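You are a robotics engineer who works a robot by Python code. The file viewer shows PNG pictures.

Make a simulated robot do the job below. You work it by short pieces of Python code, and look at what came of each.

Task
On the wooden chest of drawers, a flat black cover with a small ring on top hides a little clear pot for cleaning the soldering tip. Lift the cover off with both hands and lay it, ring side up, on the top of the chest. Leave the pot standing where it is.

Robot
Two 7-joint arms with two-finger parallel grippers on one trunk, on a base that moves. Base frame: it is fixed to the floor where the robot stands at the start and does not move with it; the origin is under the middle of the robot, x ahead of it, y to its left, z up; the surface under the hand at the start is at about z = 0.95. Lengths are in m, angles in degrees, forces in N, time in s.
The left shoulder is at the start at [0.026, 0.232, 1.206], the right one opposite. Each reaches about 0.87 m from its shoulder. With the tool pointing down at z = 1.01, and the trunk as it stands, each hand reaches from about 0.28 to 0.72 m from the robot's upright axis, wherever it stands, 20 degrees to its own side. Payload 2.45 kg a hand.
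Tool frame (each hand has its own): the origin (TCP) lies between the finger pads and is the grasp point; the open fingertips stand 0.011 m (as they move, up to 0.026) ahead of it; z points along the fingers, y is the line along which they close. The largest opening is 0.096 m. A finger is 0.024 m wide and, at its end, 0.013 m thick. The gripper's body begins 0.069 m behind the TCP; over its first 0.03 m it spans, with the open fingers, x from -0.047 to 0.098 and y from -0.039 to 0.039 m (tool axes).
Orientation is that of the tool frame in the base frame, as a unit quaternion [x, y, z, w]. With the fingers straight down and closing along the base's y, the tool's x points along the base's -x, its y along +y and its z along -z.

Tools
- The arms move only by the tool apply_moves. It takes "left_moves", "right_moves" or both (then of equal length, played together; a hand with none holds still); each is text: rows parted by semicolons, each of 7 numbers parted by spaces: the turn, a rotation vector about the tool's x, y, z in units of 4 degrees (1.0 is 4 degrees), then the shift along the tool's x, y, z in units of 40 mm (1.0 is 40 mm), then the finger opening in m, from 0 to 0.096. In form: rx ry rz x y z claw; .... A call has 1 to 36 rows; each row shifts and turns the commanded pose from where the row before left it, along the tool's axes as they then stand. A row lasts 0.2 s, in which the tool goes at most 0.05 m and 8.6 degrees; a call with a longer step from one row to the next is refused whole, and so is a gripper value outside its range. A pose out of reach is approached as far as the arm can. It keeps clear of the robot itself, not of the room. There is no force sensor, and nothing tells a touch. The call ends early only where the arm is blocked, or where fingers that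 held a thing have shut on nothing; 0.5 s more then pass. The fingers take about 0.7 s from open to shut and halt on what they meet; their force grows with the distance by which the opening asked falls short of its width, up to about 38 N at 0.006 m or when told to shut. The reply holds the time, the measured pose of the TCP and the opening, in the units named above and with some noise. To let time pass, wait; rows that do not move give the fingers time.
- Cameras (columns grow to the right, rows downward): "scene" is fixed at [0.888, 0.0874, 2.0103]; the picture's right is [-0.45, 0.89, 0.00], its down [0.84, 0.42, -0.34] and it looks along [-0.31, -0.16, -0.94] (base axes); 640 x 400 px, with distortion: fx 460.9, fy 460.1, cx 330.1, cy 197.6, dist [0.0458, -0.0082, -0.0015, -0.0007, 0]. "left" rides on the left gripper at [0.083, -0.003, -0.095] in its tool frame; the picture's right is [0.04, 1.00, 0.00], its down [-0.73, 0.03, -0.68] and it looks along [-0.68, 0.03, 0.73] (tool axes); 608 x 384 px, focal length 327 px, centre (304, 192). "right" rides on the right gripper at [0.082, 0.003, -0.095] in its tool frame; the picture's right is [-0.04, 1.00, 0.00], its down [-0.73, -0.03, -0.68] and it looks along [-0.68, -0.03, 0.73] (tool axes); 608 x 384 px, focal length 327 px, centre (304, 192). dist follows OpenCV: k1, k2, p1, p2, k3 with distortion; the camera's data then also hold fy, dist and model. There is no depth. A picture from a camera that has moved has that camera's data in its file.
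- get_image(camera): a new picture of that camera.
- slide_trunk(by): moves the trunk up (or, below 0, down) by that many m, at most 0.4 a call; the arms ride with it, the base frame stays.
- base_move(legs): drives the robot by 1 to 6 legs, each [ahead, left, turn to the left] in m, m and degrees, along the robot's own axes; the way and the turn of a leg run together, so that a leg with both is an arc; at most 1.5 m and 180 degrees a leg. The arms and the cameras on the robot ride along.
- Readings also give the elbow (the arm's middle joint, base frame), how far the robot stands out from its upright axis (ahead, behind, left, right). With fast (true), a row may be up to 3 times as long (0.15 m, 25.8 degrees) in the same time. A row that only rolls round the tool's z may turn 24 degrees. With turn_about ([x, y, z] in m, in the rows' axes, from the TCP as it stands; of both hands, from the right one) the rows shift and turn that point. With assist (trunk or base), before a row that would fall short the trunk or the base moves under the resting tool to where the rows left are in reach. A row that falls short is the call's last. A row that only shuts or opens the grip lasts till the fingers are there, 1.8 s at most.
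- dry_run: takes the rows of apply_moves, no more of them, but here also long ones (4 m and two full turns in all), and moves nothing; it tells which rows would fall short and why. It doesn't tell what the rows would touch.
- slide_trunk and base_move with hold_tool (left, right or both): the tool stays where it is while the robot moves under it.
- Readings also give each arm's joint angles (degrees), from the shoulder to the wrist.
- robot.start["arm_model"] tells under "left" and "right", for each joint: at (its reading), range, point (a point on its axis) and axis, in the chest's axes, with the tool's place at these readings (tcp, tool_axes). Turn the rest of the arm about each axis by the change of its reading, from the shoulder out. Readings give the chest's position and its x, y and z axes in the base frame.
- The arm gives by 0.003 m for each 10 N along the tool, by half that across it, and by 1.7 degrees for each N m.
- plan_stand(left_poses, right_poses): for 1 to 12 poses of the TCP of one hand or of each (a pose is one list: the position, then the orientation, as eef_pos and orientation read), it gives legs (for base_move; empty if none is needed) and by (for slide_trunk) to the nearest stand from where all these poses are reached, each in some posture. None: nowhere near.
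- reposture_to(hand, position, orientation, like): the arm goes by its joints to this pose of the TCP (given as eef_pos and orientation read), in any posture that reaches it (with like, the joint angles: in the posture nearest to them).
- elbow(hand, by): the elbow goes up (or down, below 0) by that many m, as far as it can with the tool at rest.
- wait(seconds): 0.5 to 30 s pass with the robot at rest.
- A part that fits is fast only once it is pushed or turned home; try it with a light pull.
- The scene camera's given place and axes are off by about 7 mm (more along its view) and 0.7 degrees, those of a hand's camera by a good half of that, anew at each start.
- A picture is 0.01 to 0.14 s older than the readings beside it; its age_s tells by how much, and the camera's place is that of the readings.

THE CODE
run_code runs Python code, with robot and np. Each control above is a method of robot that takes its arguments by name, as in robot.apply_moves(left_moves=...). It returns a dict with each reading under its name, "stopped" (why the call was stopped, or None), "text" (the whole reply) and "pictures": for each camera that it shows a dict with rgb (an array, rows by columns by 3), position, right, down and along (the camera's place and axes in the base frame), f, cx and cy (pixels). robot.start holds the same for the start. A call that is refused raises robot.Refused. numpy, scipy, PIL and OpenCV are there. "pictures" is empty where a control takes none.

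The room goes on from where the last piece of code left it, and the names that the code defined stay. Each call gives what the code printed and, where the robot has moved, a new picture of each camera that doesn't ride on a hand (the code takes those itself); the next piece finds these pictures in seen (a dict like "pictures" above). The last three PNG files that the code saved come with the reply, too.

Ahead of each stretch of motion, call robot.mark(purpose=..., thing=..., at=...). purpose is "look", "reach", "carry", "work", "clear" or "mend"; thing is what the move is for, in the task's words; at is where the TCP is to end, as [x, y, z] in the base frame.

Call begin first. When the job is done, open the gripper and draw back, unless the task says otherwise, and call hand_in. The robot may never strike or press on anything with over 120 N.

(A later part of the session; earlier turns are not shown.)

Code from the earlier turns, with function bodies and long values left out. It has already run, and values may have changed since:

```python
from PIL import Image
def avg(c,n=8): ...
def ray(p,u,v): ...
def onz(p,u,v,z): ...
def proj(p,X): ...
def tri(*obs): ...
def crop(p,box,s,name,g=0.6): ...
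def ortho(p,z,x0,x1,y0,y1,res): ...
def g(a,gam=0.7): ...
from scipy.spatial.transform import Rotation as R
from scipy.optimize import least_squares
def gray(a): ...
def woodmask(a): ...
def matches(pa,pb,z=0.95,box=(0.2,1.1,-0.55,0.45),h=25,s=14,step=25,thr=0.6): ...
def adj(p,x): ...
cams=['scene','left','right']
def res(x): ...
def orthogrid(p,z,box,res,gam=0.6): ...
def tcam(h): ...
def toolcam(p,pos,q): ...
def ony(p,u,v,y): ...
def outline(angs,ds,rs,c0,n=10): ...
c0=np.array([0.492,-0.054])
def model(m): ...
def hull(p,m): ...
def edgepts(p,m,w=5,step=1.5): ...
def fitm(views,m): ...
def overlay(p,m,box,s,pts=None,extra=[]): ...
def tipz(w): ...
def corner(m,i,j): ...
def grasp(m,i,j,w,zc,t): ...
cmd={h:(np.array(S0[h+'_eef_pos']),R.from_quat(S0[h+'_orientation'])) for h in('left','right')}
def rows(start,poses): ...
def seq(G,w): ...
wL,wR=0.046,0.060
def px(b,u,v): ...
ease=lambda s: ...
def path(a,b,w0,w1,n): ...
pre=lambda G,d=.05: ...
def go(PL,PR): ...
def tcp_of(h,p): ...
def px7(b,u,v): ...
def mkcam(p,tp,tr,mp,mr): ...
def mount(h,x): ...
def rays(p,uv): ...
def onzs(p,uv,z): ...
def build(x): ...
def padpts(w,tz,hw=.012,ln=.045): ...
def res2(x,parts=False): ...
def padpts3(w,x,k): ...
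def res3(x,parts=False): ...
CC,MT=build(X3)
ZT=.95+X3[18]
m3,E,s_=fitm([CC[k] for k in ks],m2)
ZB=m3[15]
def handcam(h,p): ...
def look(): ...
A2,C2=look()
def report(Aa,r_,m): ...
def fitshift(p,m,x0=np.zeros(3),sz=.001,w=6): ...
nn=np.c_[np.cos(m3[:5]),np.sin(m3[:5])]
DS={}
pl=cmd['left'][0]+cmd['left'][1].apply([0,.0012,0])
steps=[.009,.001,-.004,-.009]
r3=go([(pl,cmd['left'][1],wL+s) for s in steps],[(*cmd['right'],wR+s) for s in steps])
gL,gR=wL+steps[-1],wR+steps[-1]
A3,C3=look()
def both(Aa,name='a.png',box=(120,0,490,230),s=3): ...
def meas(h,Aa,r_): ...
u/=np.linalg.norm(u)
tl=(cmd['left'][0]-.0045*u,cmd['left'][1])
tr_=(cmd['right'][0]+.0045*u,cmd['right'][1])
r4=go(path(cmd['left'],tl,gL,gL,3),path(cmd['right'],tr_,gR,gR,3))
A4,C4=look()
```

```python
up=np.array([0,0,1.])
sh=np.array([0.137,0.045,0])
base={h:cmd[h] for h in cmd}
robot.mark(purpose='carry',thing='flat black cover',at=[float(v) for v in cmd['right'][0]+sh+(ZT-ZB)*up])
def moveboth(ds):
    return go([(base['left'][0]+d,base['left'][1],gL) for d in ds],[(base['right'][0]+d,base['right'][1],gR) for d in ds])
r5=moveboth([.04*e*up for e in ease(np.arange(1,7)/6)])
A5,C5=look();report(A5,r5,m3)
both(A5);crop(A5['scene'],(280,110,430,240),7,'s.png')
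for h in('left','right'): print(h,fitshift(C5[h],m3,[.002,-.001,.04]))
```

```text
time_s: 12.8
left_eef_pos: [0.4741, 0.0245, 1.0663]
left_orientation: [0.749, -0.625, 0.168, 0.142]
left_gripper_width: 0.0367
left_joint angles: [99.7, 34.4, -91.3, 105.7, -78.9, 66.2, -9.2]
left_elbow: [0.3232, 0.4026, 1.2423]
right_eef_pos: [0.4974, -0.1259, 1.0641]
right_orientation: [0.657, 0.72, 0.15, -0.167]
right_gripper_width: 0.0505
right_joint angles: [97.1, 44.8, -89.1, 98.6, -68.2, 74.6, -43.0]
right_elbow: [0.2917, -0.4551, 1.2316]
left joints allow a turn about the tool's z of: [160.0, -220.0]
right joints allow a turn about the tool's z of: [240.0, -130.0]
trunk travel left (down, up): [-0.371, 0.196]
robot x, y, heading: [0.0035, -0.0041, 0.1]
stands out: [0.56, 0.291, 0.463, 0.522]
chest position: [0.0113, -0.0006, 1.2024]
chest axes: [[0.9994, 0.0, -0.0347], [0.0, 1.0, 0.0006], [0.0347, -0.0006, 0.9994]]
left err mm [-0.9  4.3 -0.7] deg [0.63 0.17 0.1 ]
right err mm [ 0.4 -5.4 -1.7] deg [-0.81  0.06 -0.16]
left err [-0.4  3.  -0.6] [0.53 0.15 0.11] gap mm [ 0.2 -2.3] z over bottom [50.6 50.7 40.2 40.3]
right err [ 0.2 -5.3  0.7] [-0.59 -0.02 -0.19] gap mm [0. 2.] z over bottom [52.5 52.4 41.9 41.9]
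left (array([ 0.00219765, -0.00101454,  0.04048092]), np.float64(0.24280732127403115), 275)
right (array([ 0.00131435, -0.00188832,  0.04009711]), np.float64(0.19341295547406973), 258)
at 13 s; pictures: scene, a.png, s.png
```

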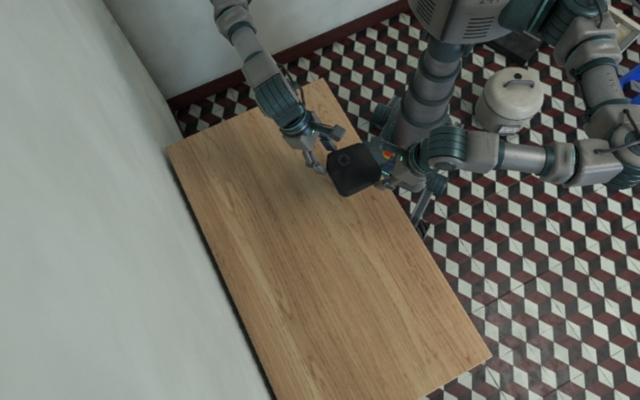

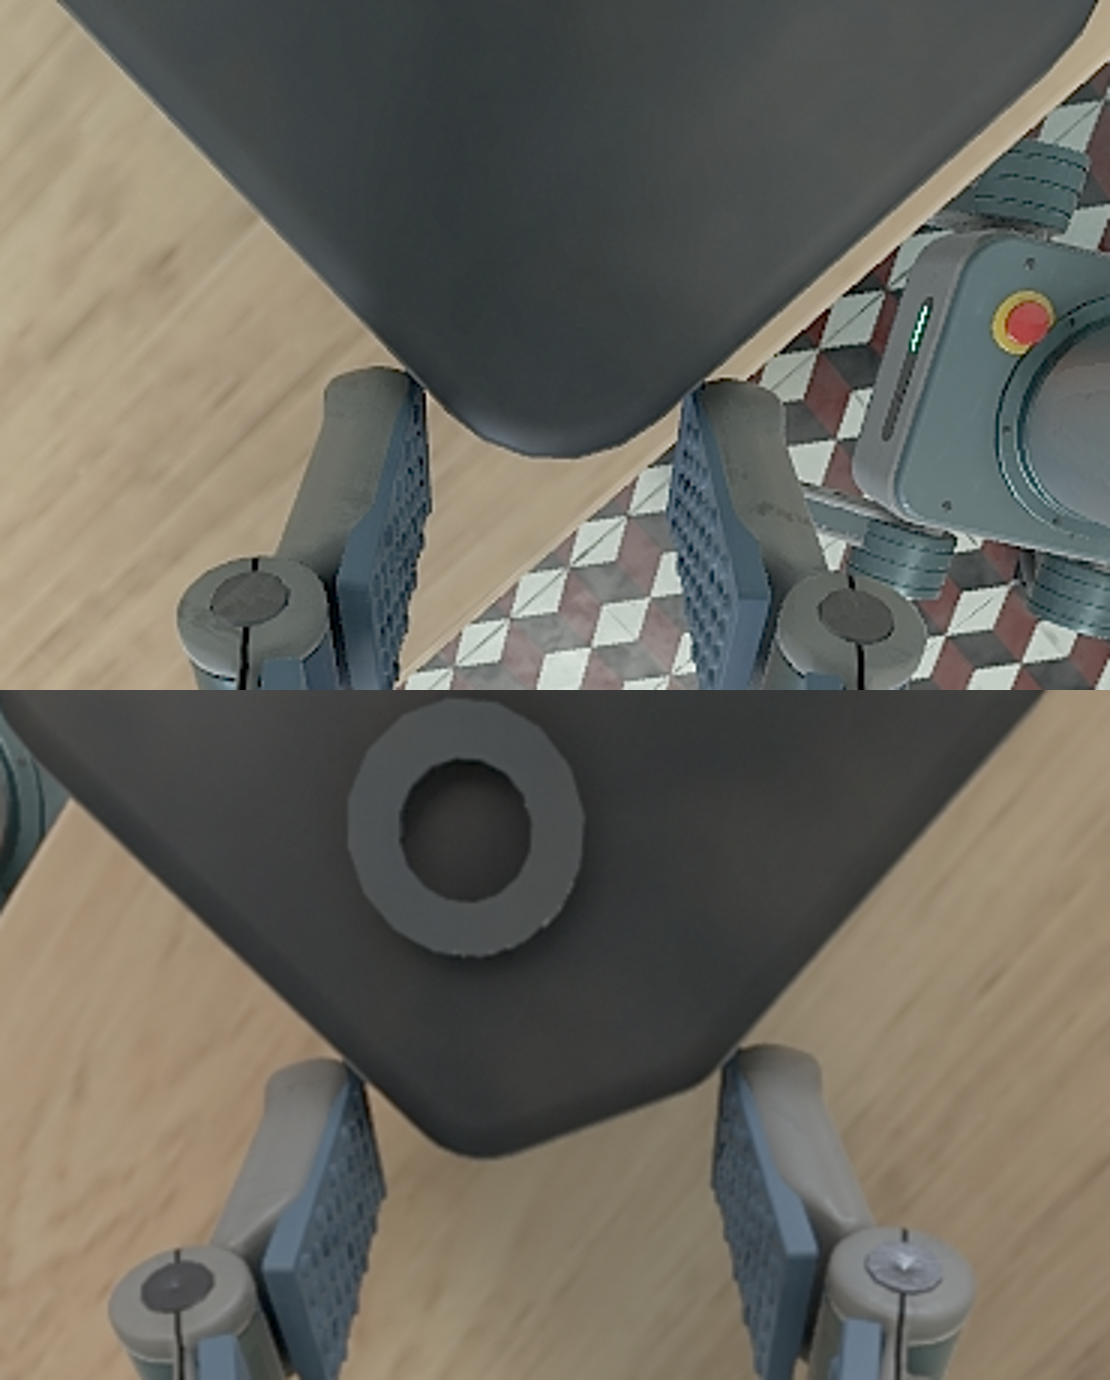

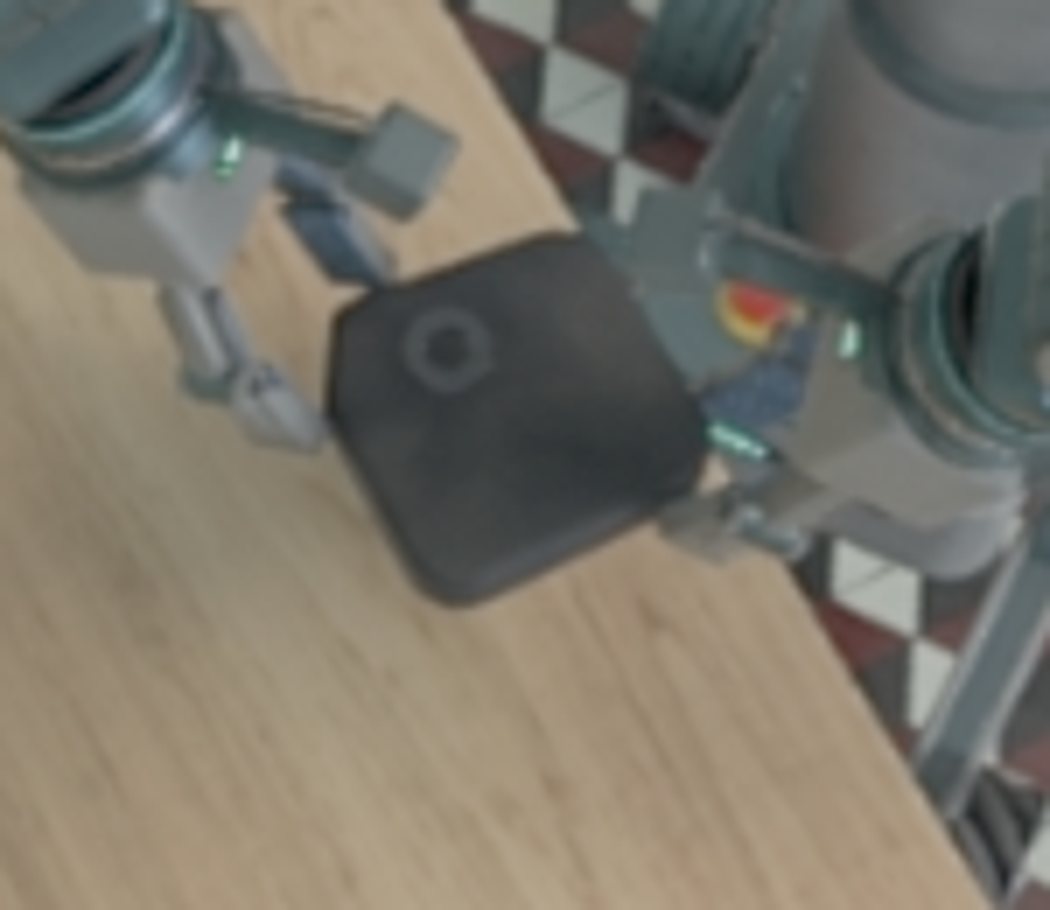

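```python
arc=[(193,340),(198,300),(215,262),(245,222),(285,188),(330,166),(375,157),(412,160)]
for z in(ZT,ZT+.01,ZT+.02):
    Q=onzs(CC['right0'],[(360+a/7-.5,90+b/7-.5) for a,b in arc],z)[:,:2]
    f=least_squares(lambda x:np.linalg.norm(Q-x[:2],axis=1)-x[2],[.49,-.06,.03]);print(z,f.x,np.std(f.fun))
    if z==ZT: POT=f.x
th=np.linspace(0,2*np.pi,40)
circ=lambda c,z:np.c_[c[0]+c[2]*np.cos(th),c[1]+c[2]*np.sin(th),np.full(40,z)]
mm=m3.copy();mm[15:17]+=.04
overlay(C5['scene'],mm,(305,125,405,215),10,extra=[circ(POT,ZT)]).save('s.png')
```

```text
0.9490819152133501 [ 0.49056242 -0.06010776  0.0314651 ] 0.00037266169988919227
0.9590819152133501 [ 0.48399994 -0.06369113  0.03063035] 0.0003627752642435189
0.9690819152133501 [ 0.47743746 -0.0672745   0.02979561] 0.0003528888285961991
at 13 s; pictures: t.png, s.png
```

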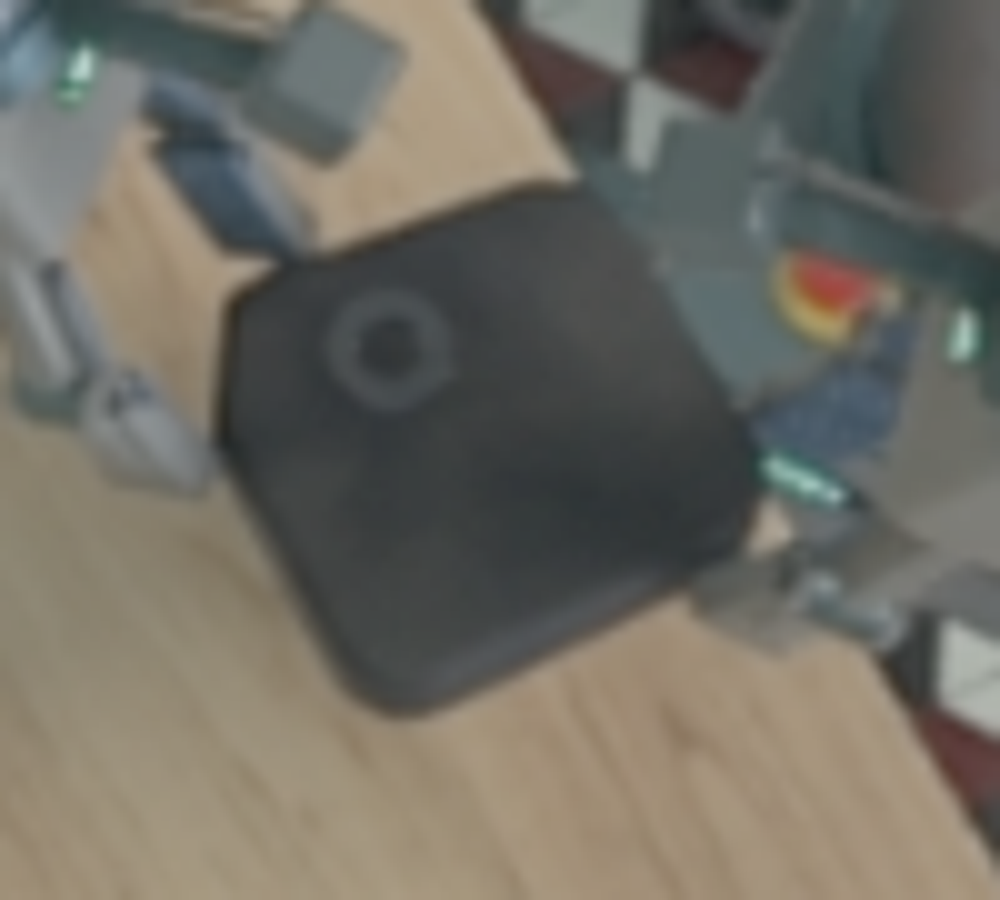

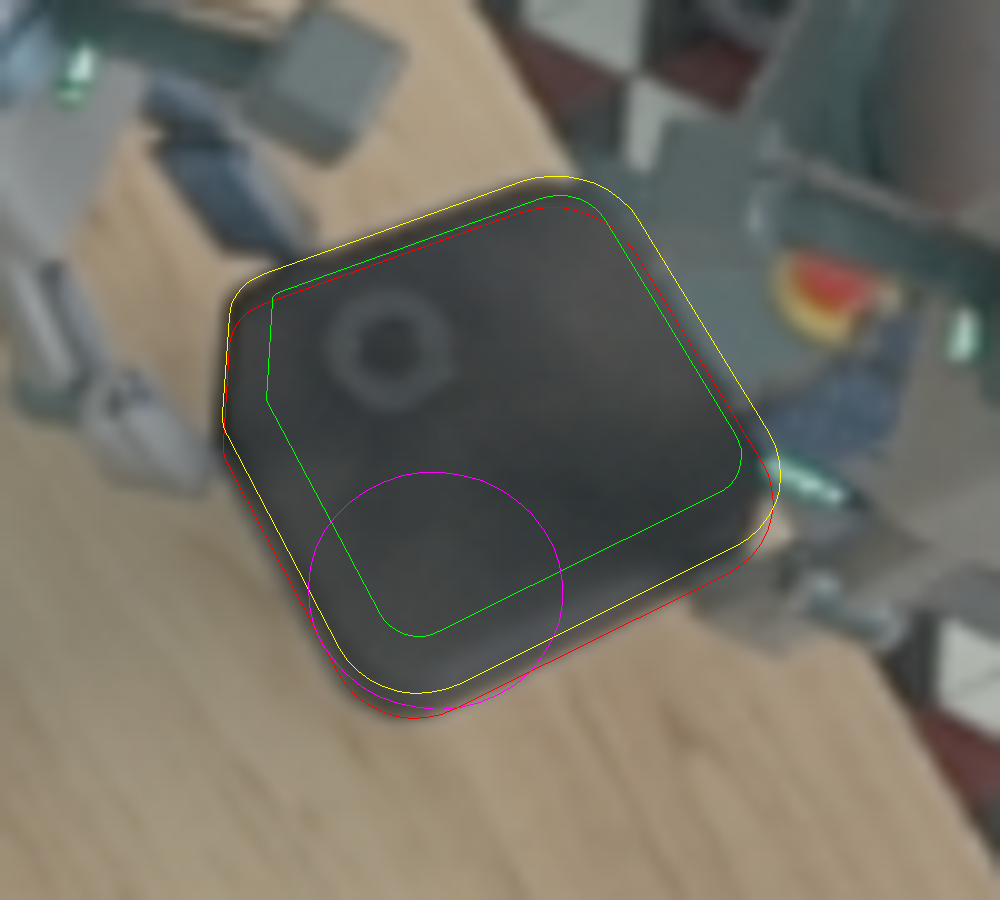

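```python
es=ease(np.arange(1,11)/10)
zs=[.04]*6+[.038,.031,.021,.015]
ds=[sh*e+z*up for e,z in zip(es,zs)]
print(robot.dry_run(left_moves=rows(cmd['left'],[(base['left'][0]+d,base['left'][1],gL) for d in ds+[sh-.05*up]]),right_moves=rows(cmd['right'],[(base['right'][0]+d,base['right'][1],gR) for d in ds+[sh-.05*up]]))['text'])
r6=moveboth(ds)
A6,C6=look();report(A6,r6,m3)
both(A6,box=(0,0,608,300),s=2)
for h in('left','right'): print(h,fitshift(C6[h],m3,ds[-1]+[.002,-.001,0]))
overlay(C6['scene'],m3,(260,130,430,290),6,extra=[circ(POT,ZT),circ(POT,ZB)]).save('s.png')
```

```text
every row is in reach
time_s: 15.2
left_eef_pos: [0.6129, 0.0686, 1.0413]
left_orientation: [0.748, -0.626, 0.168, 0.143]
left_gripper_width: 0.0367
left_joint angles: [93.9, 26.9, -88.7, 72.0, -74.1, 71.8, -36.7]
left_elbow: [0.3507, 0.3584, 1.2154]
right_eef_pos: [0.6357, -0.0782, 1.0407]
right_orientation: [0.657, 0.719, 0.15, -0.168]
right_gripper_width: 0.0505
right_joint angles: [93.2, 20.1, -87.7, 54.3, -67.5, 80.5, -62.4]
right_elbow: [0.3599, -0.3218, 1.213]
left joints allow a turn about the tool's z of: [130.0, -230.0]
right joints allow a turn about the tool's z of: [250.0, -110.0]
trunk travel left (down, up): [-0.371, 0.196]
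robot x, y, heading: [0.0035, -0.0041, 0.1]
stands out: [0.698, 0.291, 0.43, 0.391]
chest position: [0.0132, -0.0003, 1.202]
chest axes: [[0.9994, 0.0, -0.0357], [0.0, 1.0, -0.0001], [0.0357, 0.0001, 0.9994]]
left err mm [ 0.9  3.4 -0.7] deg [ 0.55  0.21 -0.08]
right err mm [ 1.7 -2.7 -0.1] deg [-0.71  0.17 -0.22]
left err [ 1.3  4.6 -0.5] [0.49 0.2  0.1 ] gap mm [118.4  92.2] z over bottom [25.7 25.8 15.3 15.4]
right err [ 1.2 -4.   0.6] [-0.51  0.07 -0.15] gap mm [46.8 84.1] z over bottom [27.5 27.4 16.9 16.8]
left (array([0.14079133, 0.04556925, 0.01548212]), np.float64(0.2755991140871413), 275)
right (array([0.13905493, 0.04425253, 0.01457461]), np.float64(0.20645038535062613), 284)
at 15 s; pictures: scene, a.png, t.png, s.png
```

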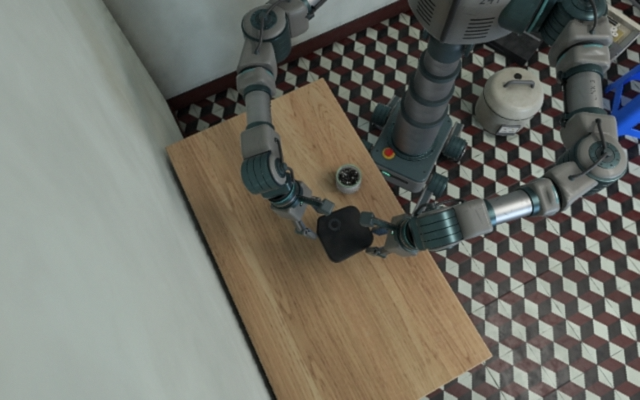

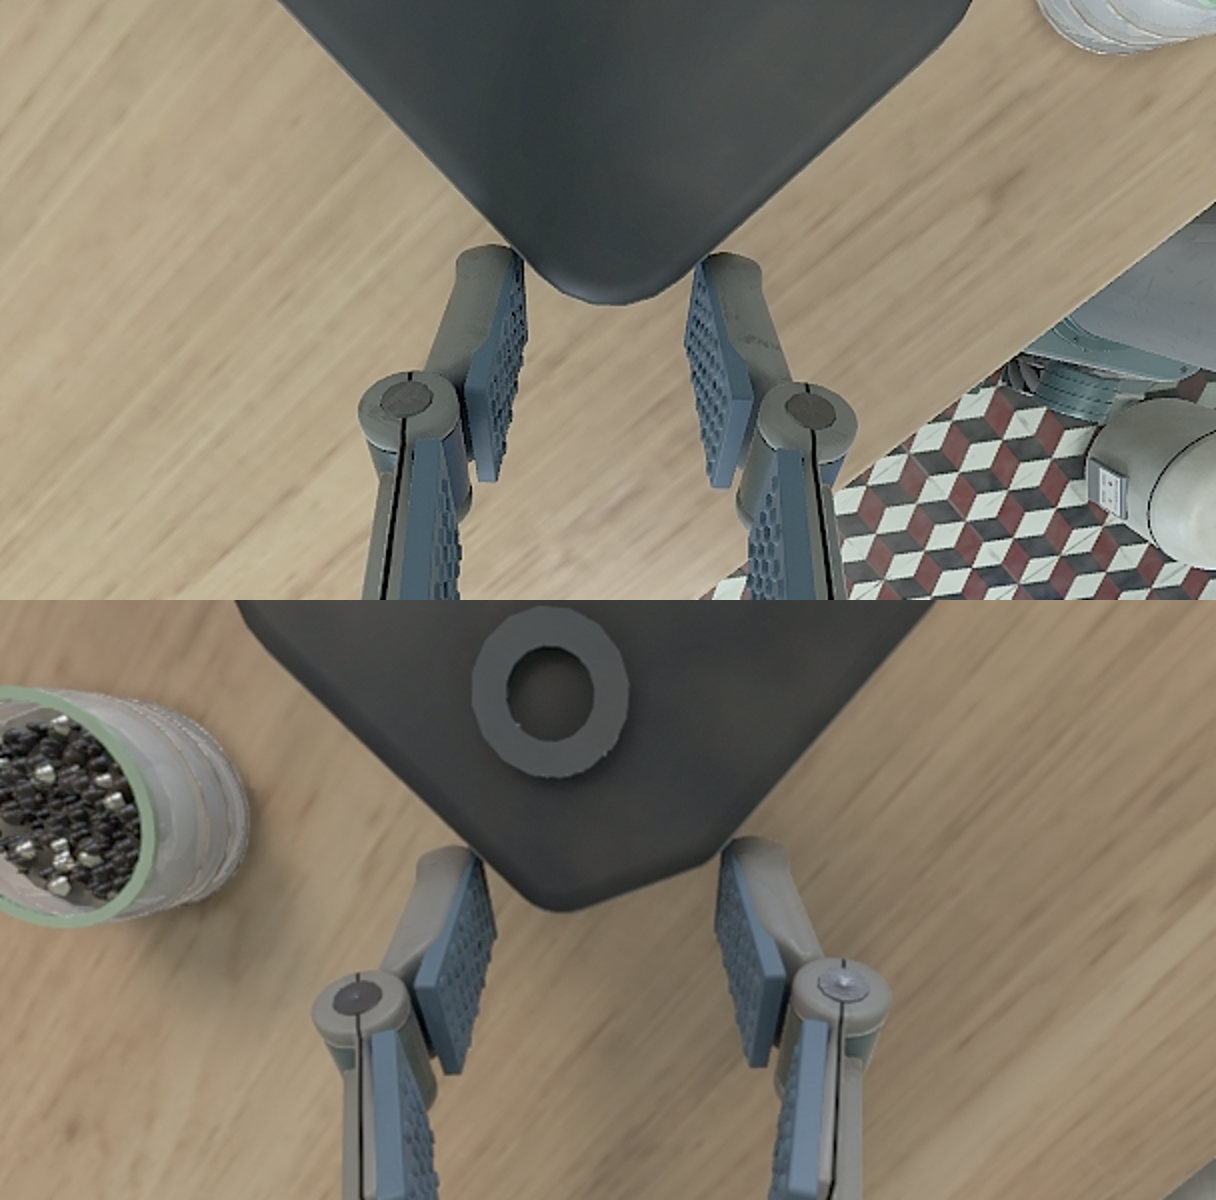

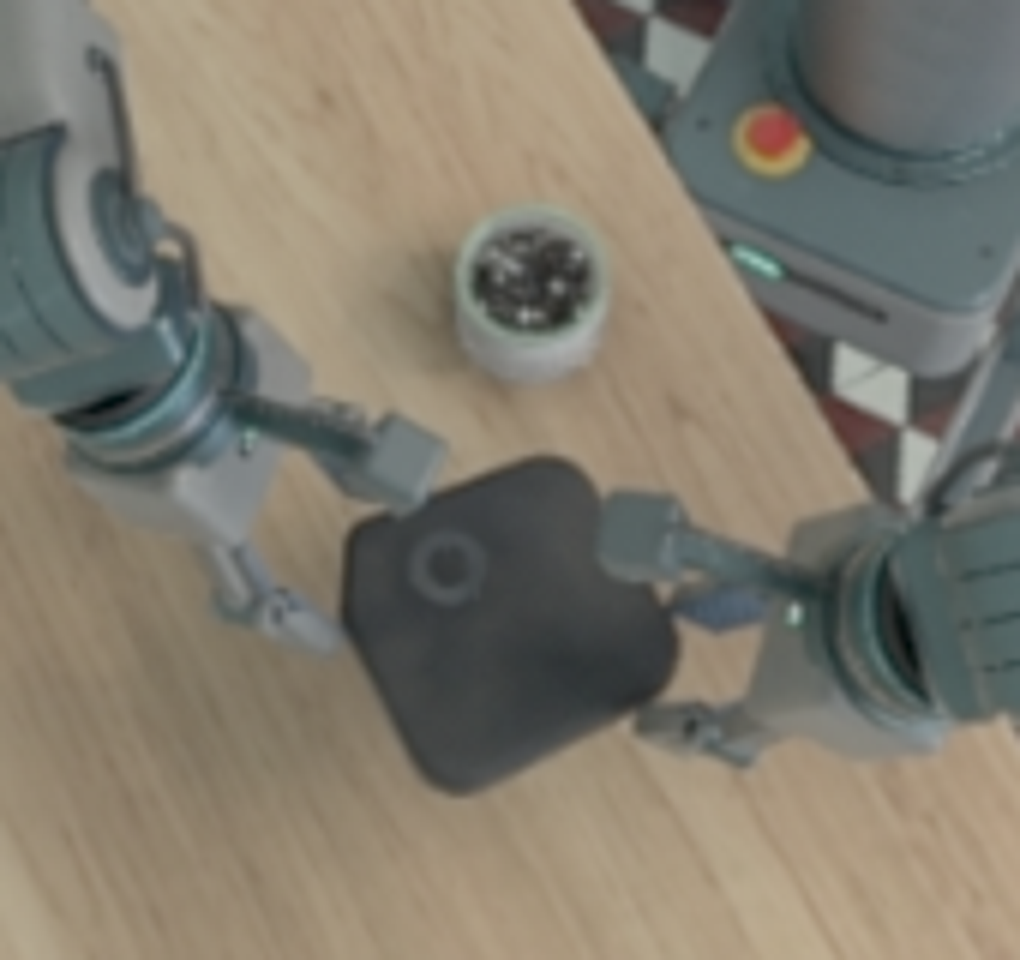

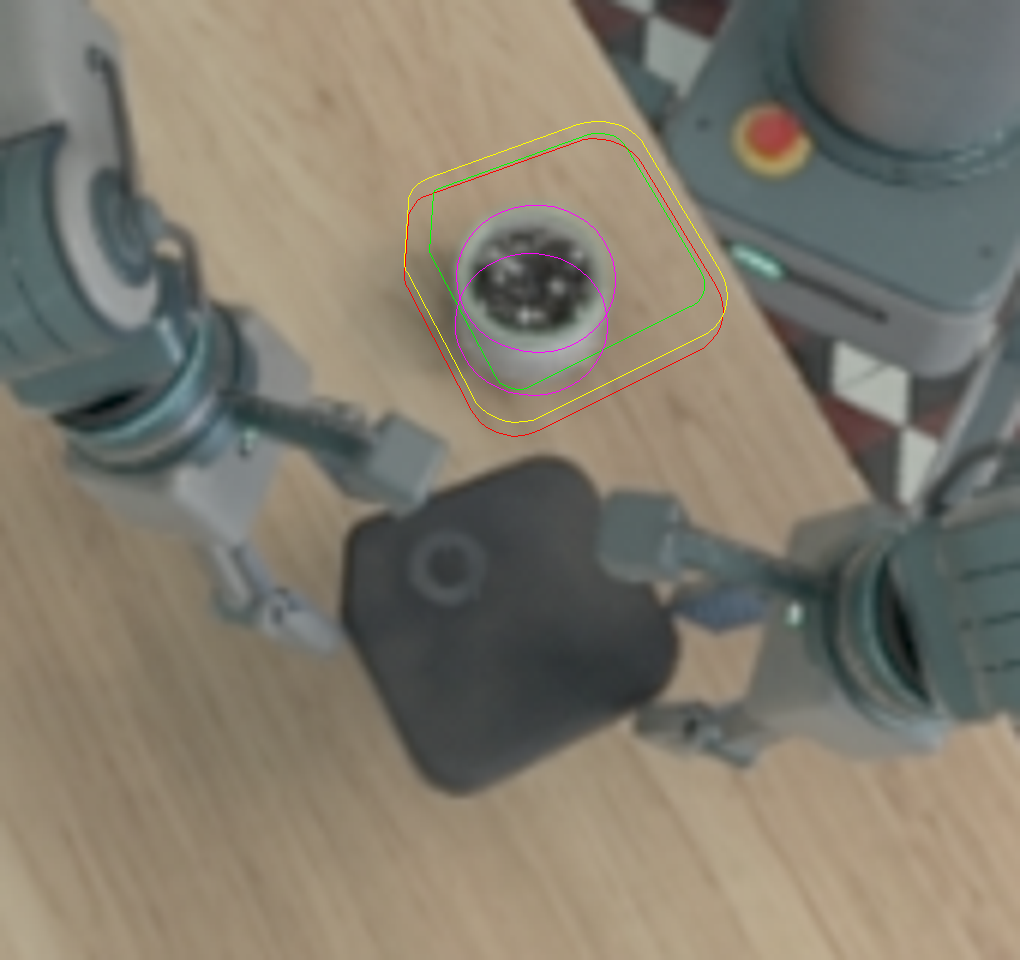

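```python
zend=ZT-ZB-.0005
r7=moveboth([sh+(.015+(zend-.015)*e)*up for e in ease(np.arange(1,9)/8)])
A7,C7=look();report(A7,r7,m3);print(ZT-ZB)
both(A7,box=(0,0,608,300),s=2)
for h in('left','right'):
    print(h,fitshift(C7[h],m3,sh+[.002,-.001,zend],sz=.003))
    ms=matches(CC['s'],C7[h],z=ZT,box=(.45,.85,-.3,.3),h=18,s=8,step=12,thr=.7)
    if len(ms)>4:
        f=least_squares(lambda x:(onzs(C7[h],[m[1] for m in ms],ZT+x[2])[:,:2]+x[:2]-np.array([m[2][:2] for m in ms])).ravel()*1e3,np.zeros(3),loss='soft_l1',f_scale=.3,x_scale=.001)
        print(' table offset',len(ms),f.x,np.std(f.fun))
```

```text
time_s: 17.1
left_eef_pos: [0.6124, 0.0692, 0.9813]
left_orientation: [0.749, -0.624, 0.174, 0.142]
left_gripper_width: 0.0367
left_joint angles: [89.1, 26.8, -91.5, 71.6, -75.7, 65.6, -38.7]
left_elbow: [0.3461, 0.3605, 1.1928]
right_eef_pos: [0.6364, -0.0795, 0.981]
right_orientation: [0.656, 0.719, 0.154, -0.169]
right_gripper_width: 0.0513
right_joint angles: [87.7, 19.8, -88.5, 53.3, -69.4, 75.7, -65.3]
right_elbow: [0.3587, -0.3179, 1.1841]
left joints allow a turn about the tool's z of: [130.0, -240.0]
right joints allow a turn about the tool's z of: [260.0, -100.0]
trunk travel left (down, up): [-0.371, 0.196]
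robot x, y, heading: [0.0037, -0.0041, 0.1]
stands out: [0.696, 0.291, 0.43, 0.389]
chest position: [0.0108, 0.0006, 1.2031]
chest axes: [[0.9994, 0.0, -0.0332], [0.0, 1.0, 0.0001], [0.0332, -0.0001, 0.9994]]
left err mm [0.4 4.  4.4] deg [ 0.18 -0.33  0.28]
right err mm [ 2.4 -4.   5.3] deg [-0.29 -0.07 -0.2 ]
left err [0.8 3.6 5.9] [-0.05 -0.26  0.17] gap mm [117.3  91. ] z over bottom [-32.8 -32.9 -43.4 -43.5]
right err [ 0.9 -4.3  5.1] [-0.18 -0.27 -0.22] gap mm [46.6 84.5] z over bottom [-33.1 -32.9 -43.8 -43.6]
-0.04967896369960623
left (array([ 0.14059951,  0.04426508, -0.04350302]), np.float64(0.43186595022161045), 238)
 table offset 29 [ 9.04825462e-05 -2.33843332e-04  7.65002670e-04] 0.0967293481868167
right (array([ 0.13884865,  0.044177  , -0.0455177 ]), np.float64(0.3395917383114236), 110)
 table offset 24 [ 0.00078357 -0.00063679  0.0007692 ] 0.44346346000171577
at 17 s; pictures: scene, a.png
```

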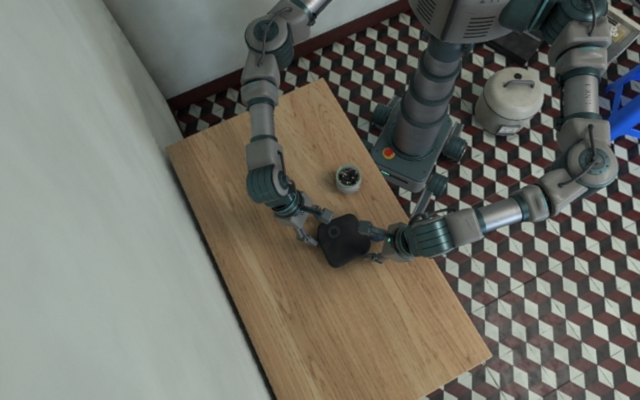

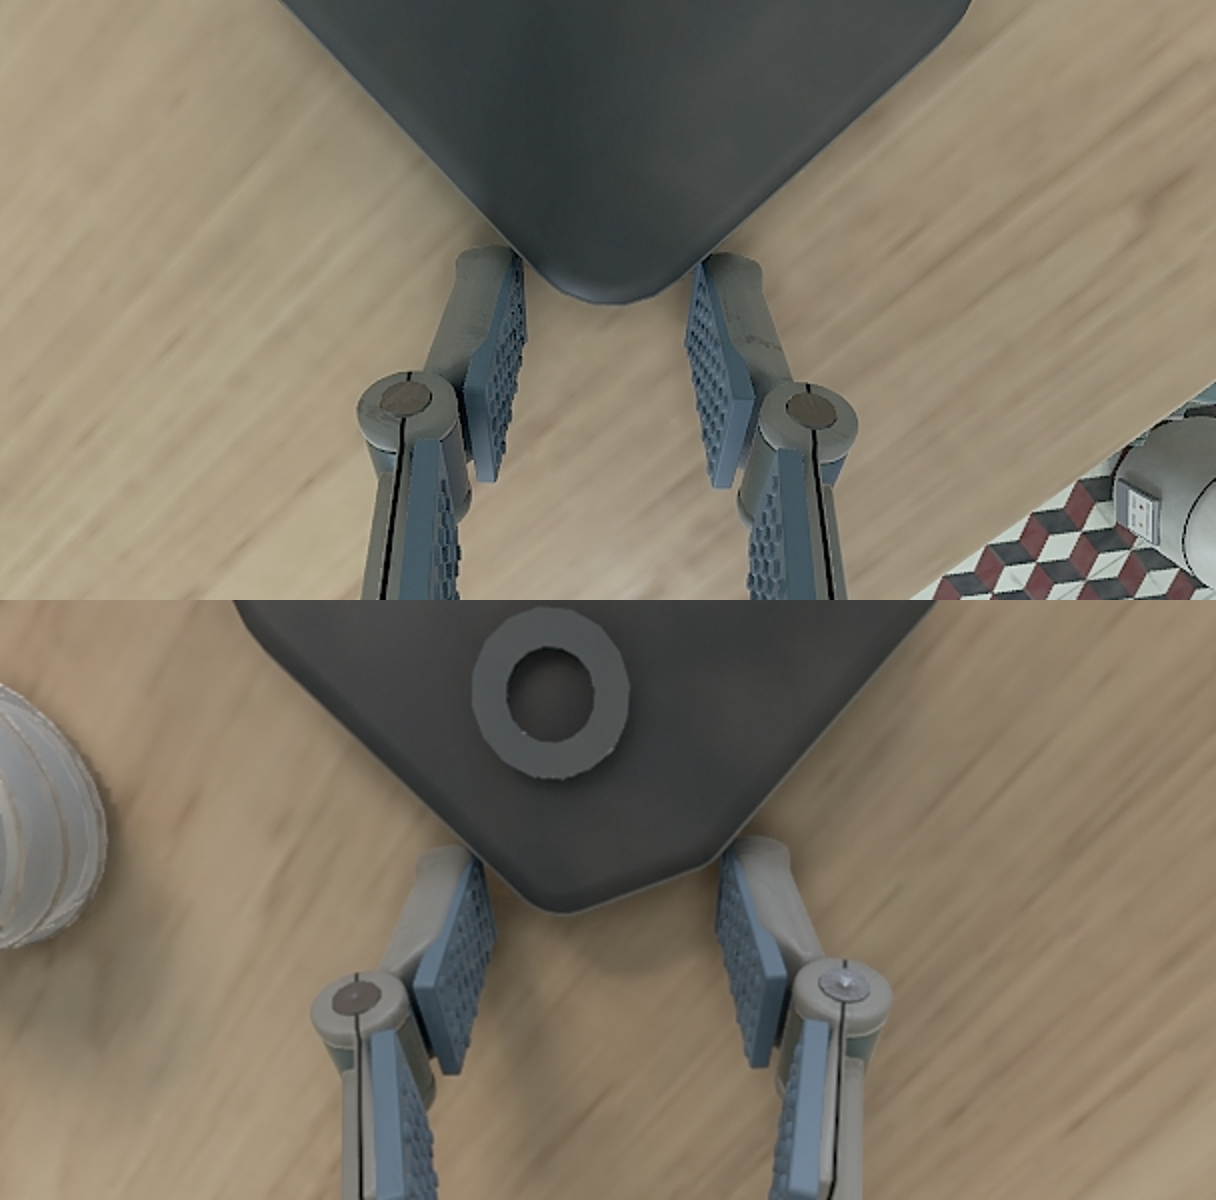

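```python
def greenpts(p,box,t):
    a=p['rgb'][box[1]:box[3],box[0]:box[2]];m=(a[...,1]-(a[...,0]+a[...,2])/2>t)&(a[...,1]>a[...,0]+1)&(a[...,1]>55)
    v,u_=np.nonzero(m);return np.c_[u_+box[0],v+box[1]]
gs=greenpts(C6['scene'],(332,160,365,192),5);gr_=greenpts(C6['right'],(0,30,100,180),9);print(len(gs),len(gr_))
def rr(x): return np.r_[(np.linalg.norm(onzs(C6['scene'],gs,x[3])[:,:2]-x[:2],axis=1)-x[2])*2,np.linalg.norm(onzs(C6['right'],gr_,x[3])[:,:2]-x[:2],axis=1)-x[2]]*1e3
f=least_squares(rr,[.49,-.06,.028,.998],loss='soft_l1',x_scale=.001);print(f.x,np.std(f.fun));RIM=f.x
print(tri((C7['right'],551/2-.5,(693-600)/2-.5),(C7['scene'],334.5,230.5)))
crop(A7['scene'],(285,155,405,280),8,'s.png')
```

```text
201 1694
[ 0.49218627 -0.06156746  0.02749934  1.00017484] 1.917785597305425
(array([ 0.62280625, -0.03202969,  0.98349255]), [np.float64(0.0008700782710359639), np.float64(0.0008700782710358853)])
at 17 s; pictures: s.png
```

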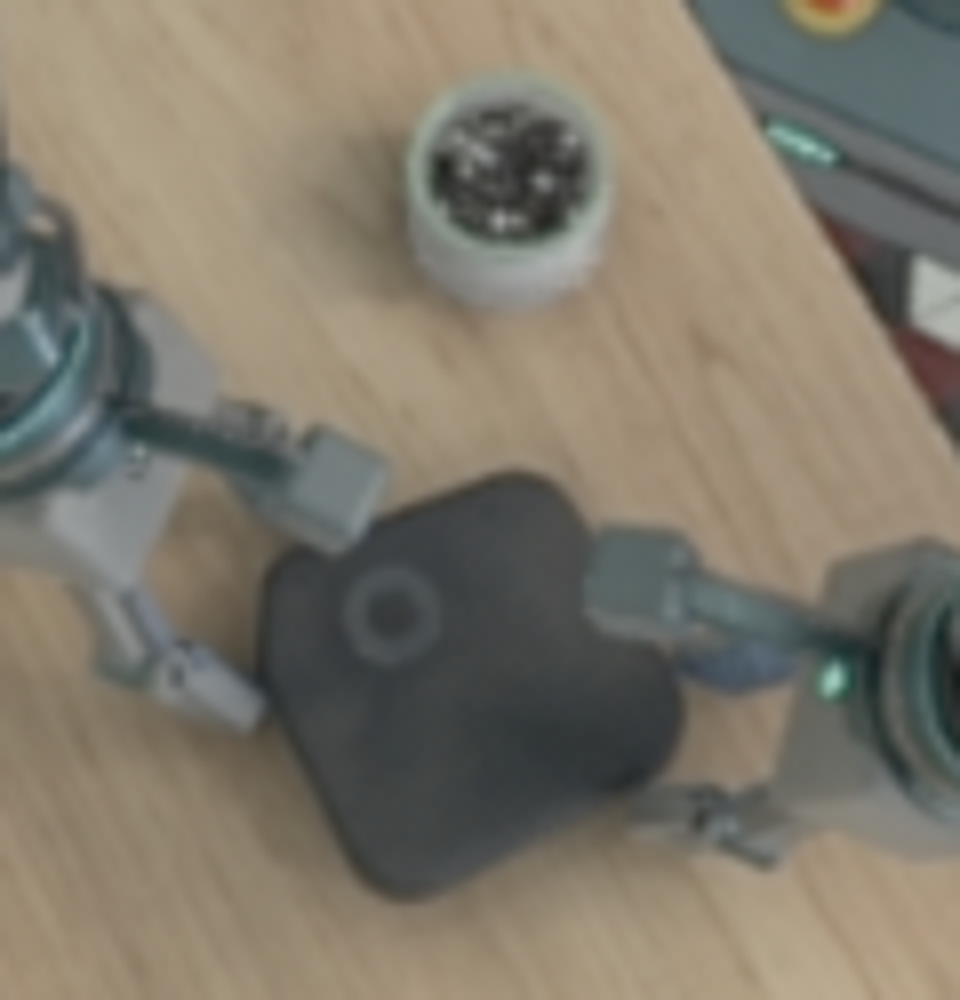

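```python
PP={}
for h,sg,w in(('left',1,gL),('right',-1,gR)):
    p,r=cmd[h];o=sg*u
    L=[(p+.004*up+.001*o,r,w),(p+.0052*up+.004*o,r,w+.004),(p+.006*up+.006*o,r,w+.014),(p+.007*up+.009*o,r,w+.024)]
    L+=path((L[-1][0],r),(L[-1][0]+.13*up+.075*o+np.array([-.02,0,0]),r),w+.028,.096,8)
    PP[h]=L
print(robot.dry_run(left_moves=rows(cmd['left'],PP['left']),right_moves=rows(cmd['right'],PP['right']))['text'])
robot.mark(purpose='clear',thing='flat black cover',at=[float(v) for v in PP['right'][-1][0]])
r8=go(PP['left'],PP['right'])
A8,C8=look()
both(A8,box=(0,0,608,300),s=2)
for h in cams:
    try: print(h,fitshift(C8[h],m3,[.1395,.0442,-.045],sz=.005))
    except Exception as e: print(h,e)
overlay(C8['scene'],m3,(285,155,405,280),8,extra=[circ(RIM,RIM[3])]).save('s.png')
```

```text
every row is in reach
time_s: 20.4
left_eef_pos: [0.5786, 0.1467, 1.1123]
left_orientation: [0.748, -0.624, 0.174, 0.145]
left_gripper_width: 0.0952
left_joint angles: [99.8, 39.5, -85.8, 81.9, -69.8, 78.8, -36.8]
left_elbow: [0.3089, 0.4298, 1.2455]
right_eef_pos: [0.6271, -0.1563, 1.1115]
right_orientation: [0.656, 0.719, 0.154, -0.17]
right_gripper_width: 0.0932
right_joint angles: [99.6, 28.6, -86.9, 56.3, -63.8, 88.5, -65.5]
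right_elbow: [0.3399, -0.37, 1.2489]
left joints allow a turn about the tool's z of: [130.0, -230.0]
right joints allow a turn about the tool's z of: [260.0, -100.0]
trunk travel left (down, up): [-0.371, 0.196]
robot x, y, heading: [0.0035, -0.0041, 0.1]
stands out: [0.697, 0.291, 0.499, 0.437]
chest position: [0.0125, 0.0008, 1.2025]
chest axes: [[0.9994, 0.0, -0.0353], [0.0, 1.0, -0.0002], [0.0353, 0.0002, 0.9994]]
left err mm [-0.4 -1.5 -1.6] deg [-0.09 -0.13  0.15]
right err mm [ 0.1  2.2 -1.2] deg [-0.21  0.01 -0.18]
scene (array([ 0.13801544,  0.04423542, -0.04773168]), np.float64(0.29236447118463826), 112)
left (array([ 0.13877671,  0.04538915, -0.04531052]), np.float64(0.18953075394122607), 23)
right (array([ 0.13891885,  0.04254396, -0.04857725]), np.float64(2.217851953361642), 47)
at 20 s; pictures: scene, a.png, t.png, s.png
```

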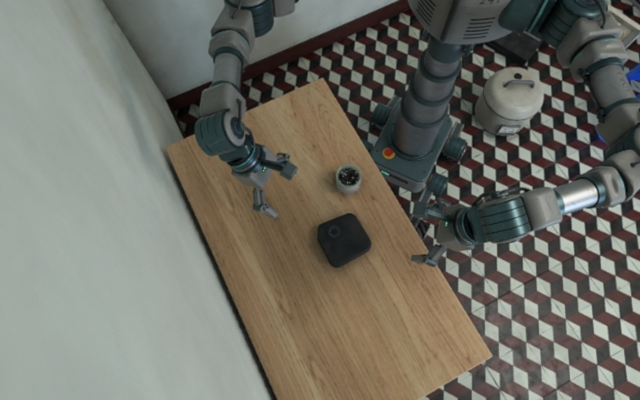

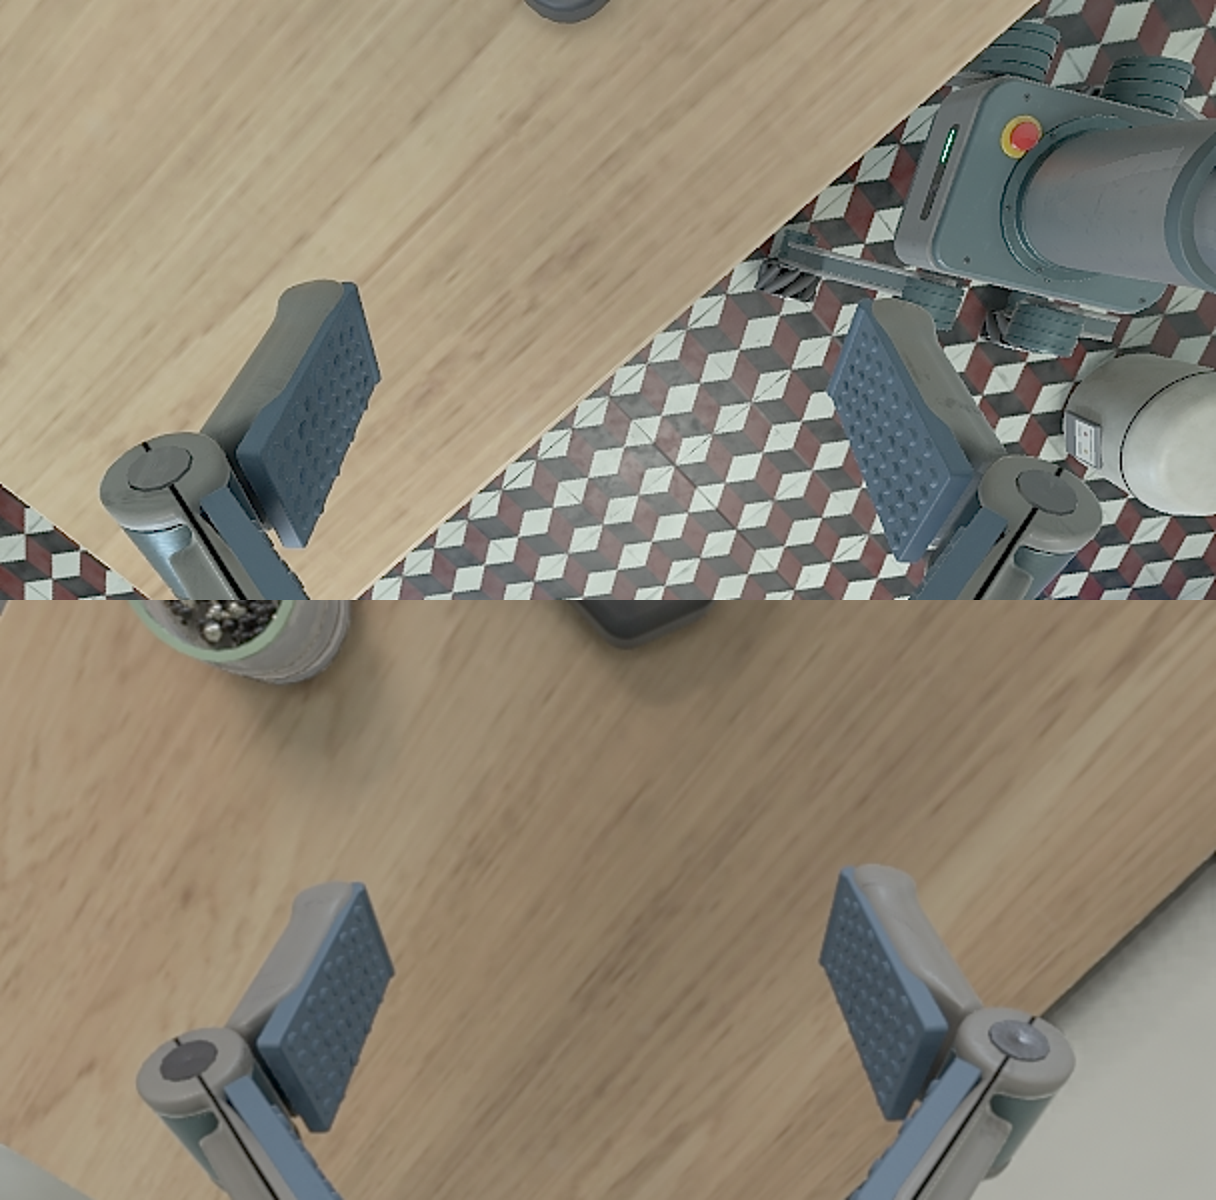

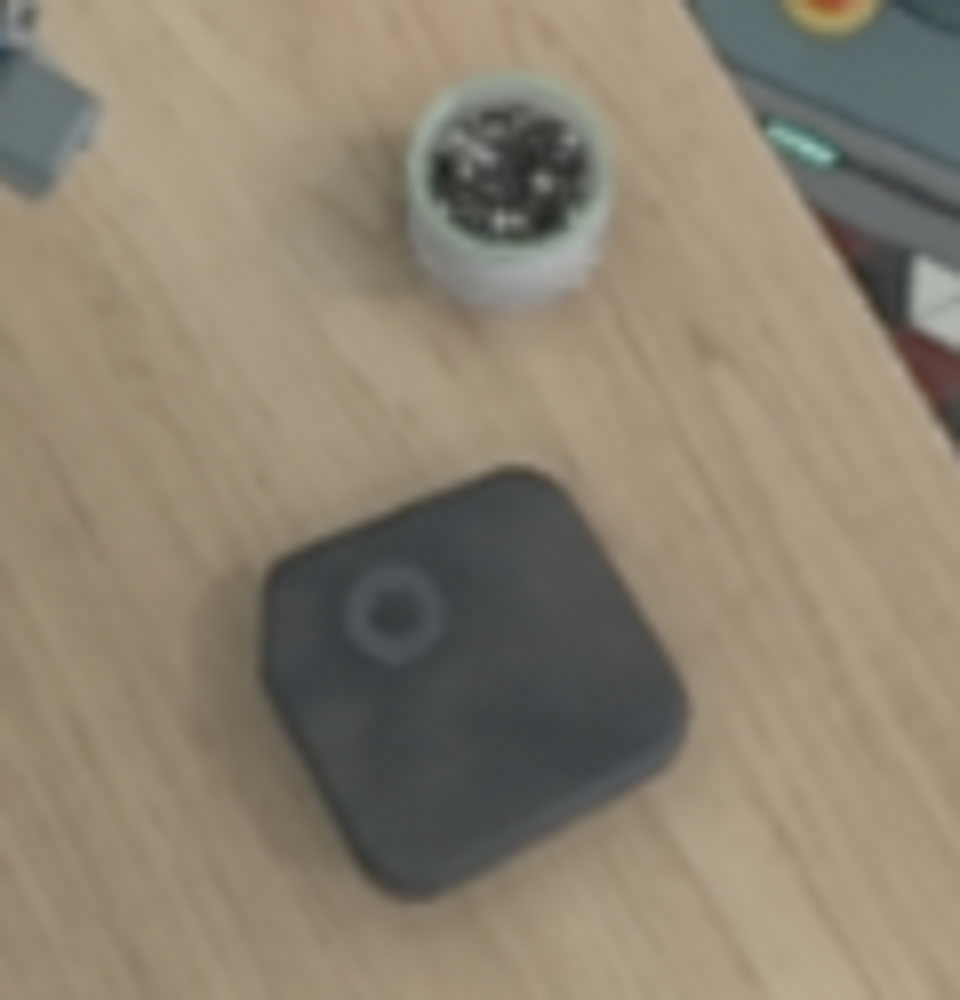

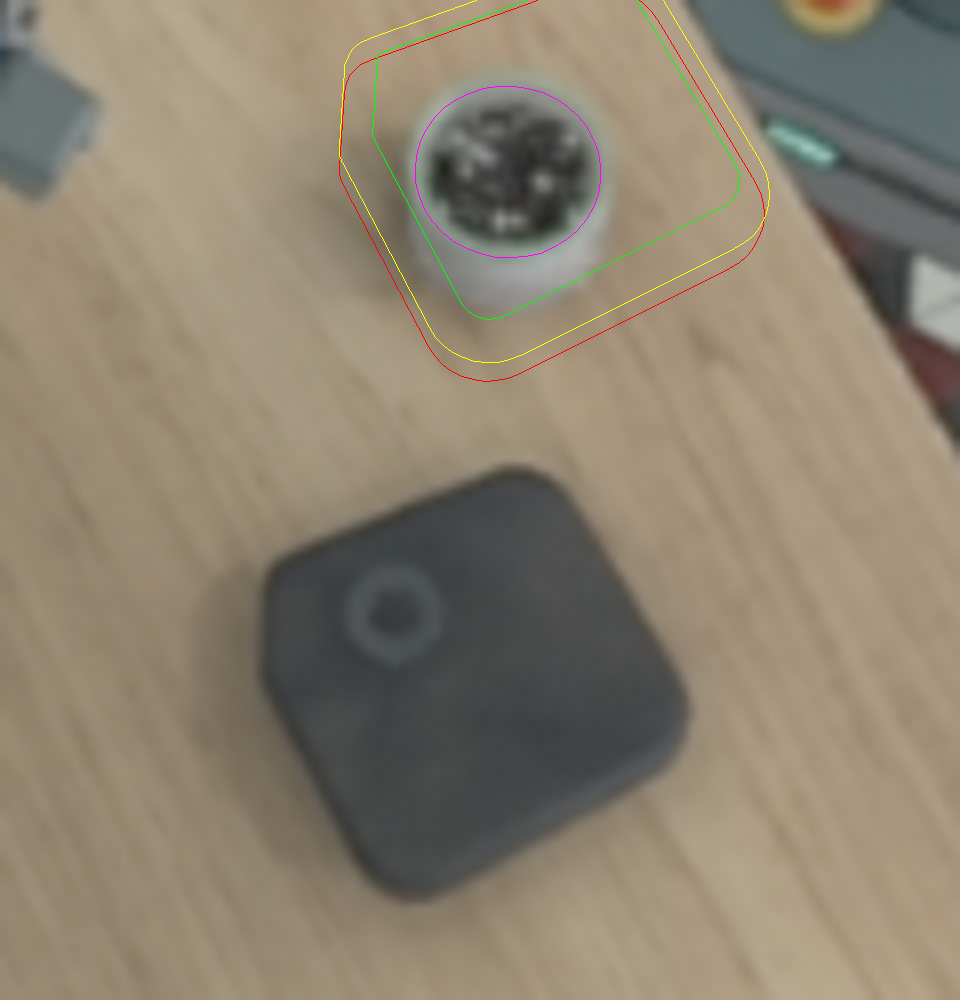

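Request:
hand_in()

```text
Handed in.
```

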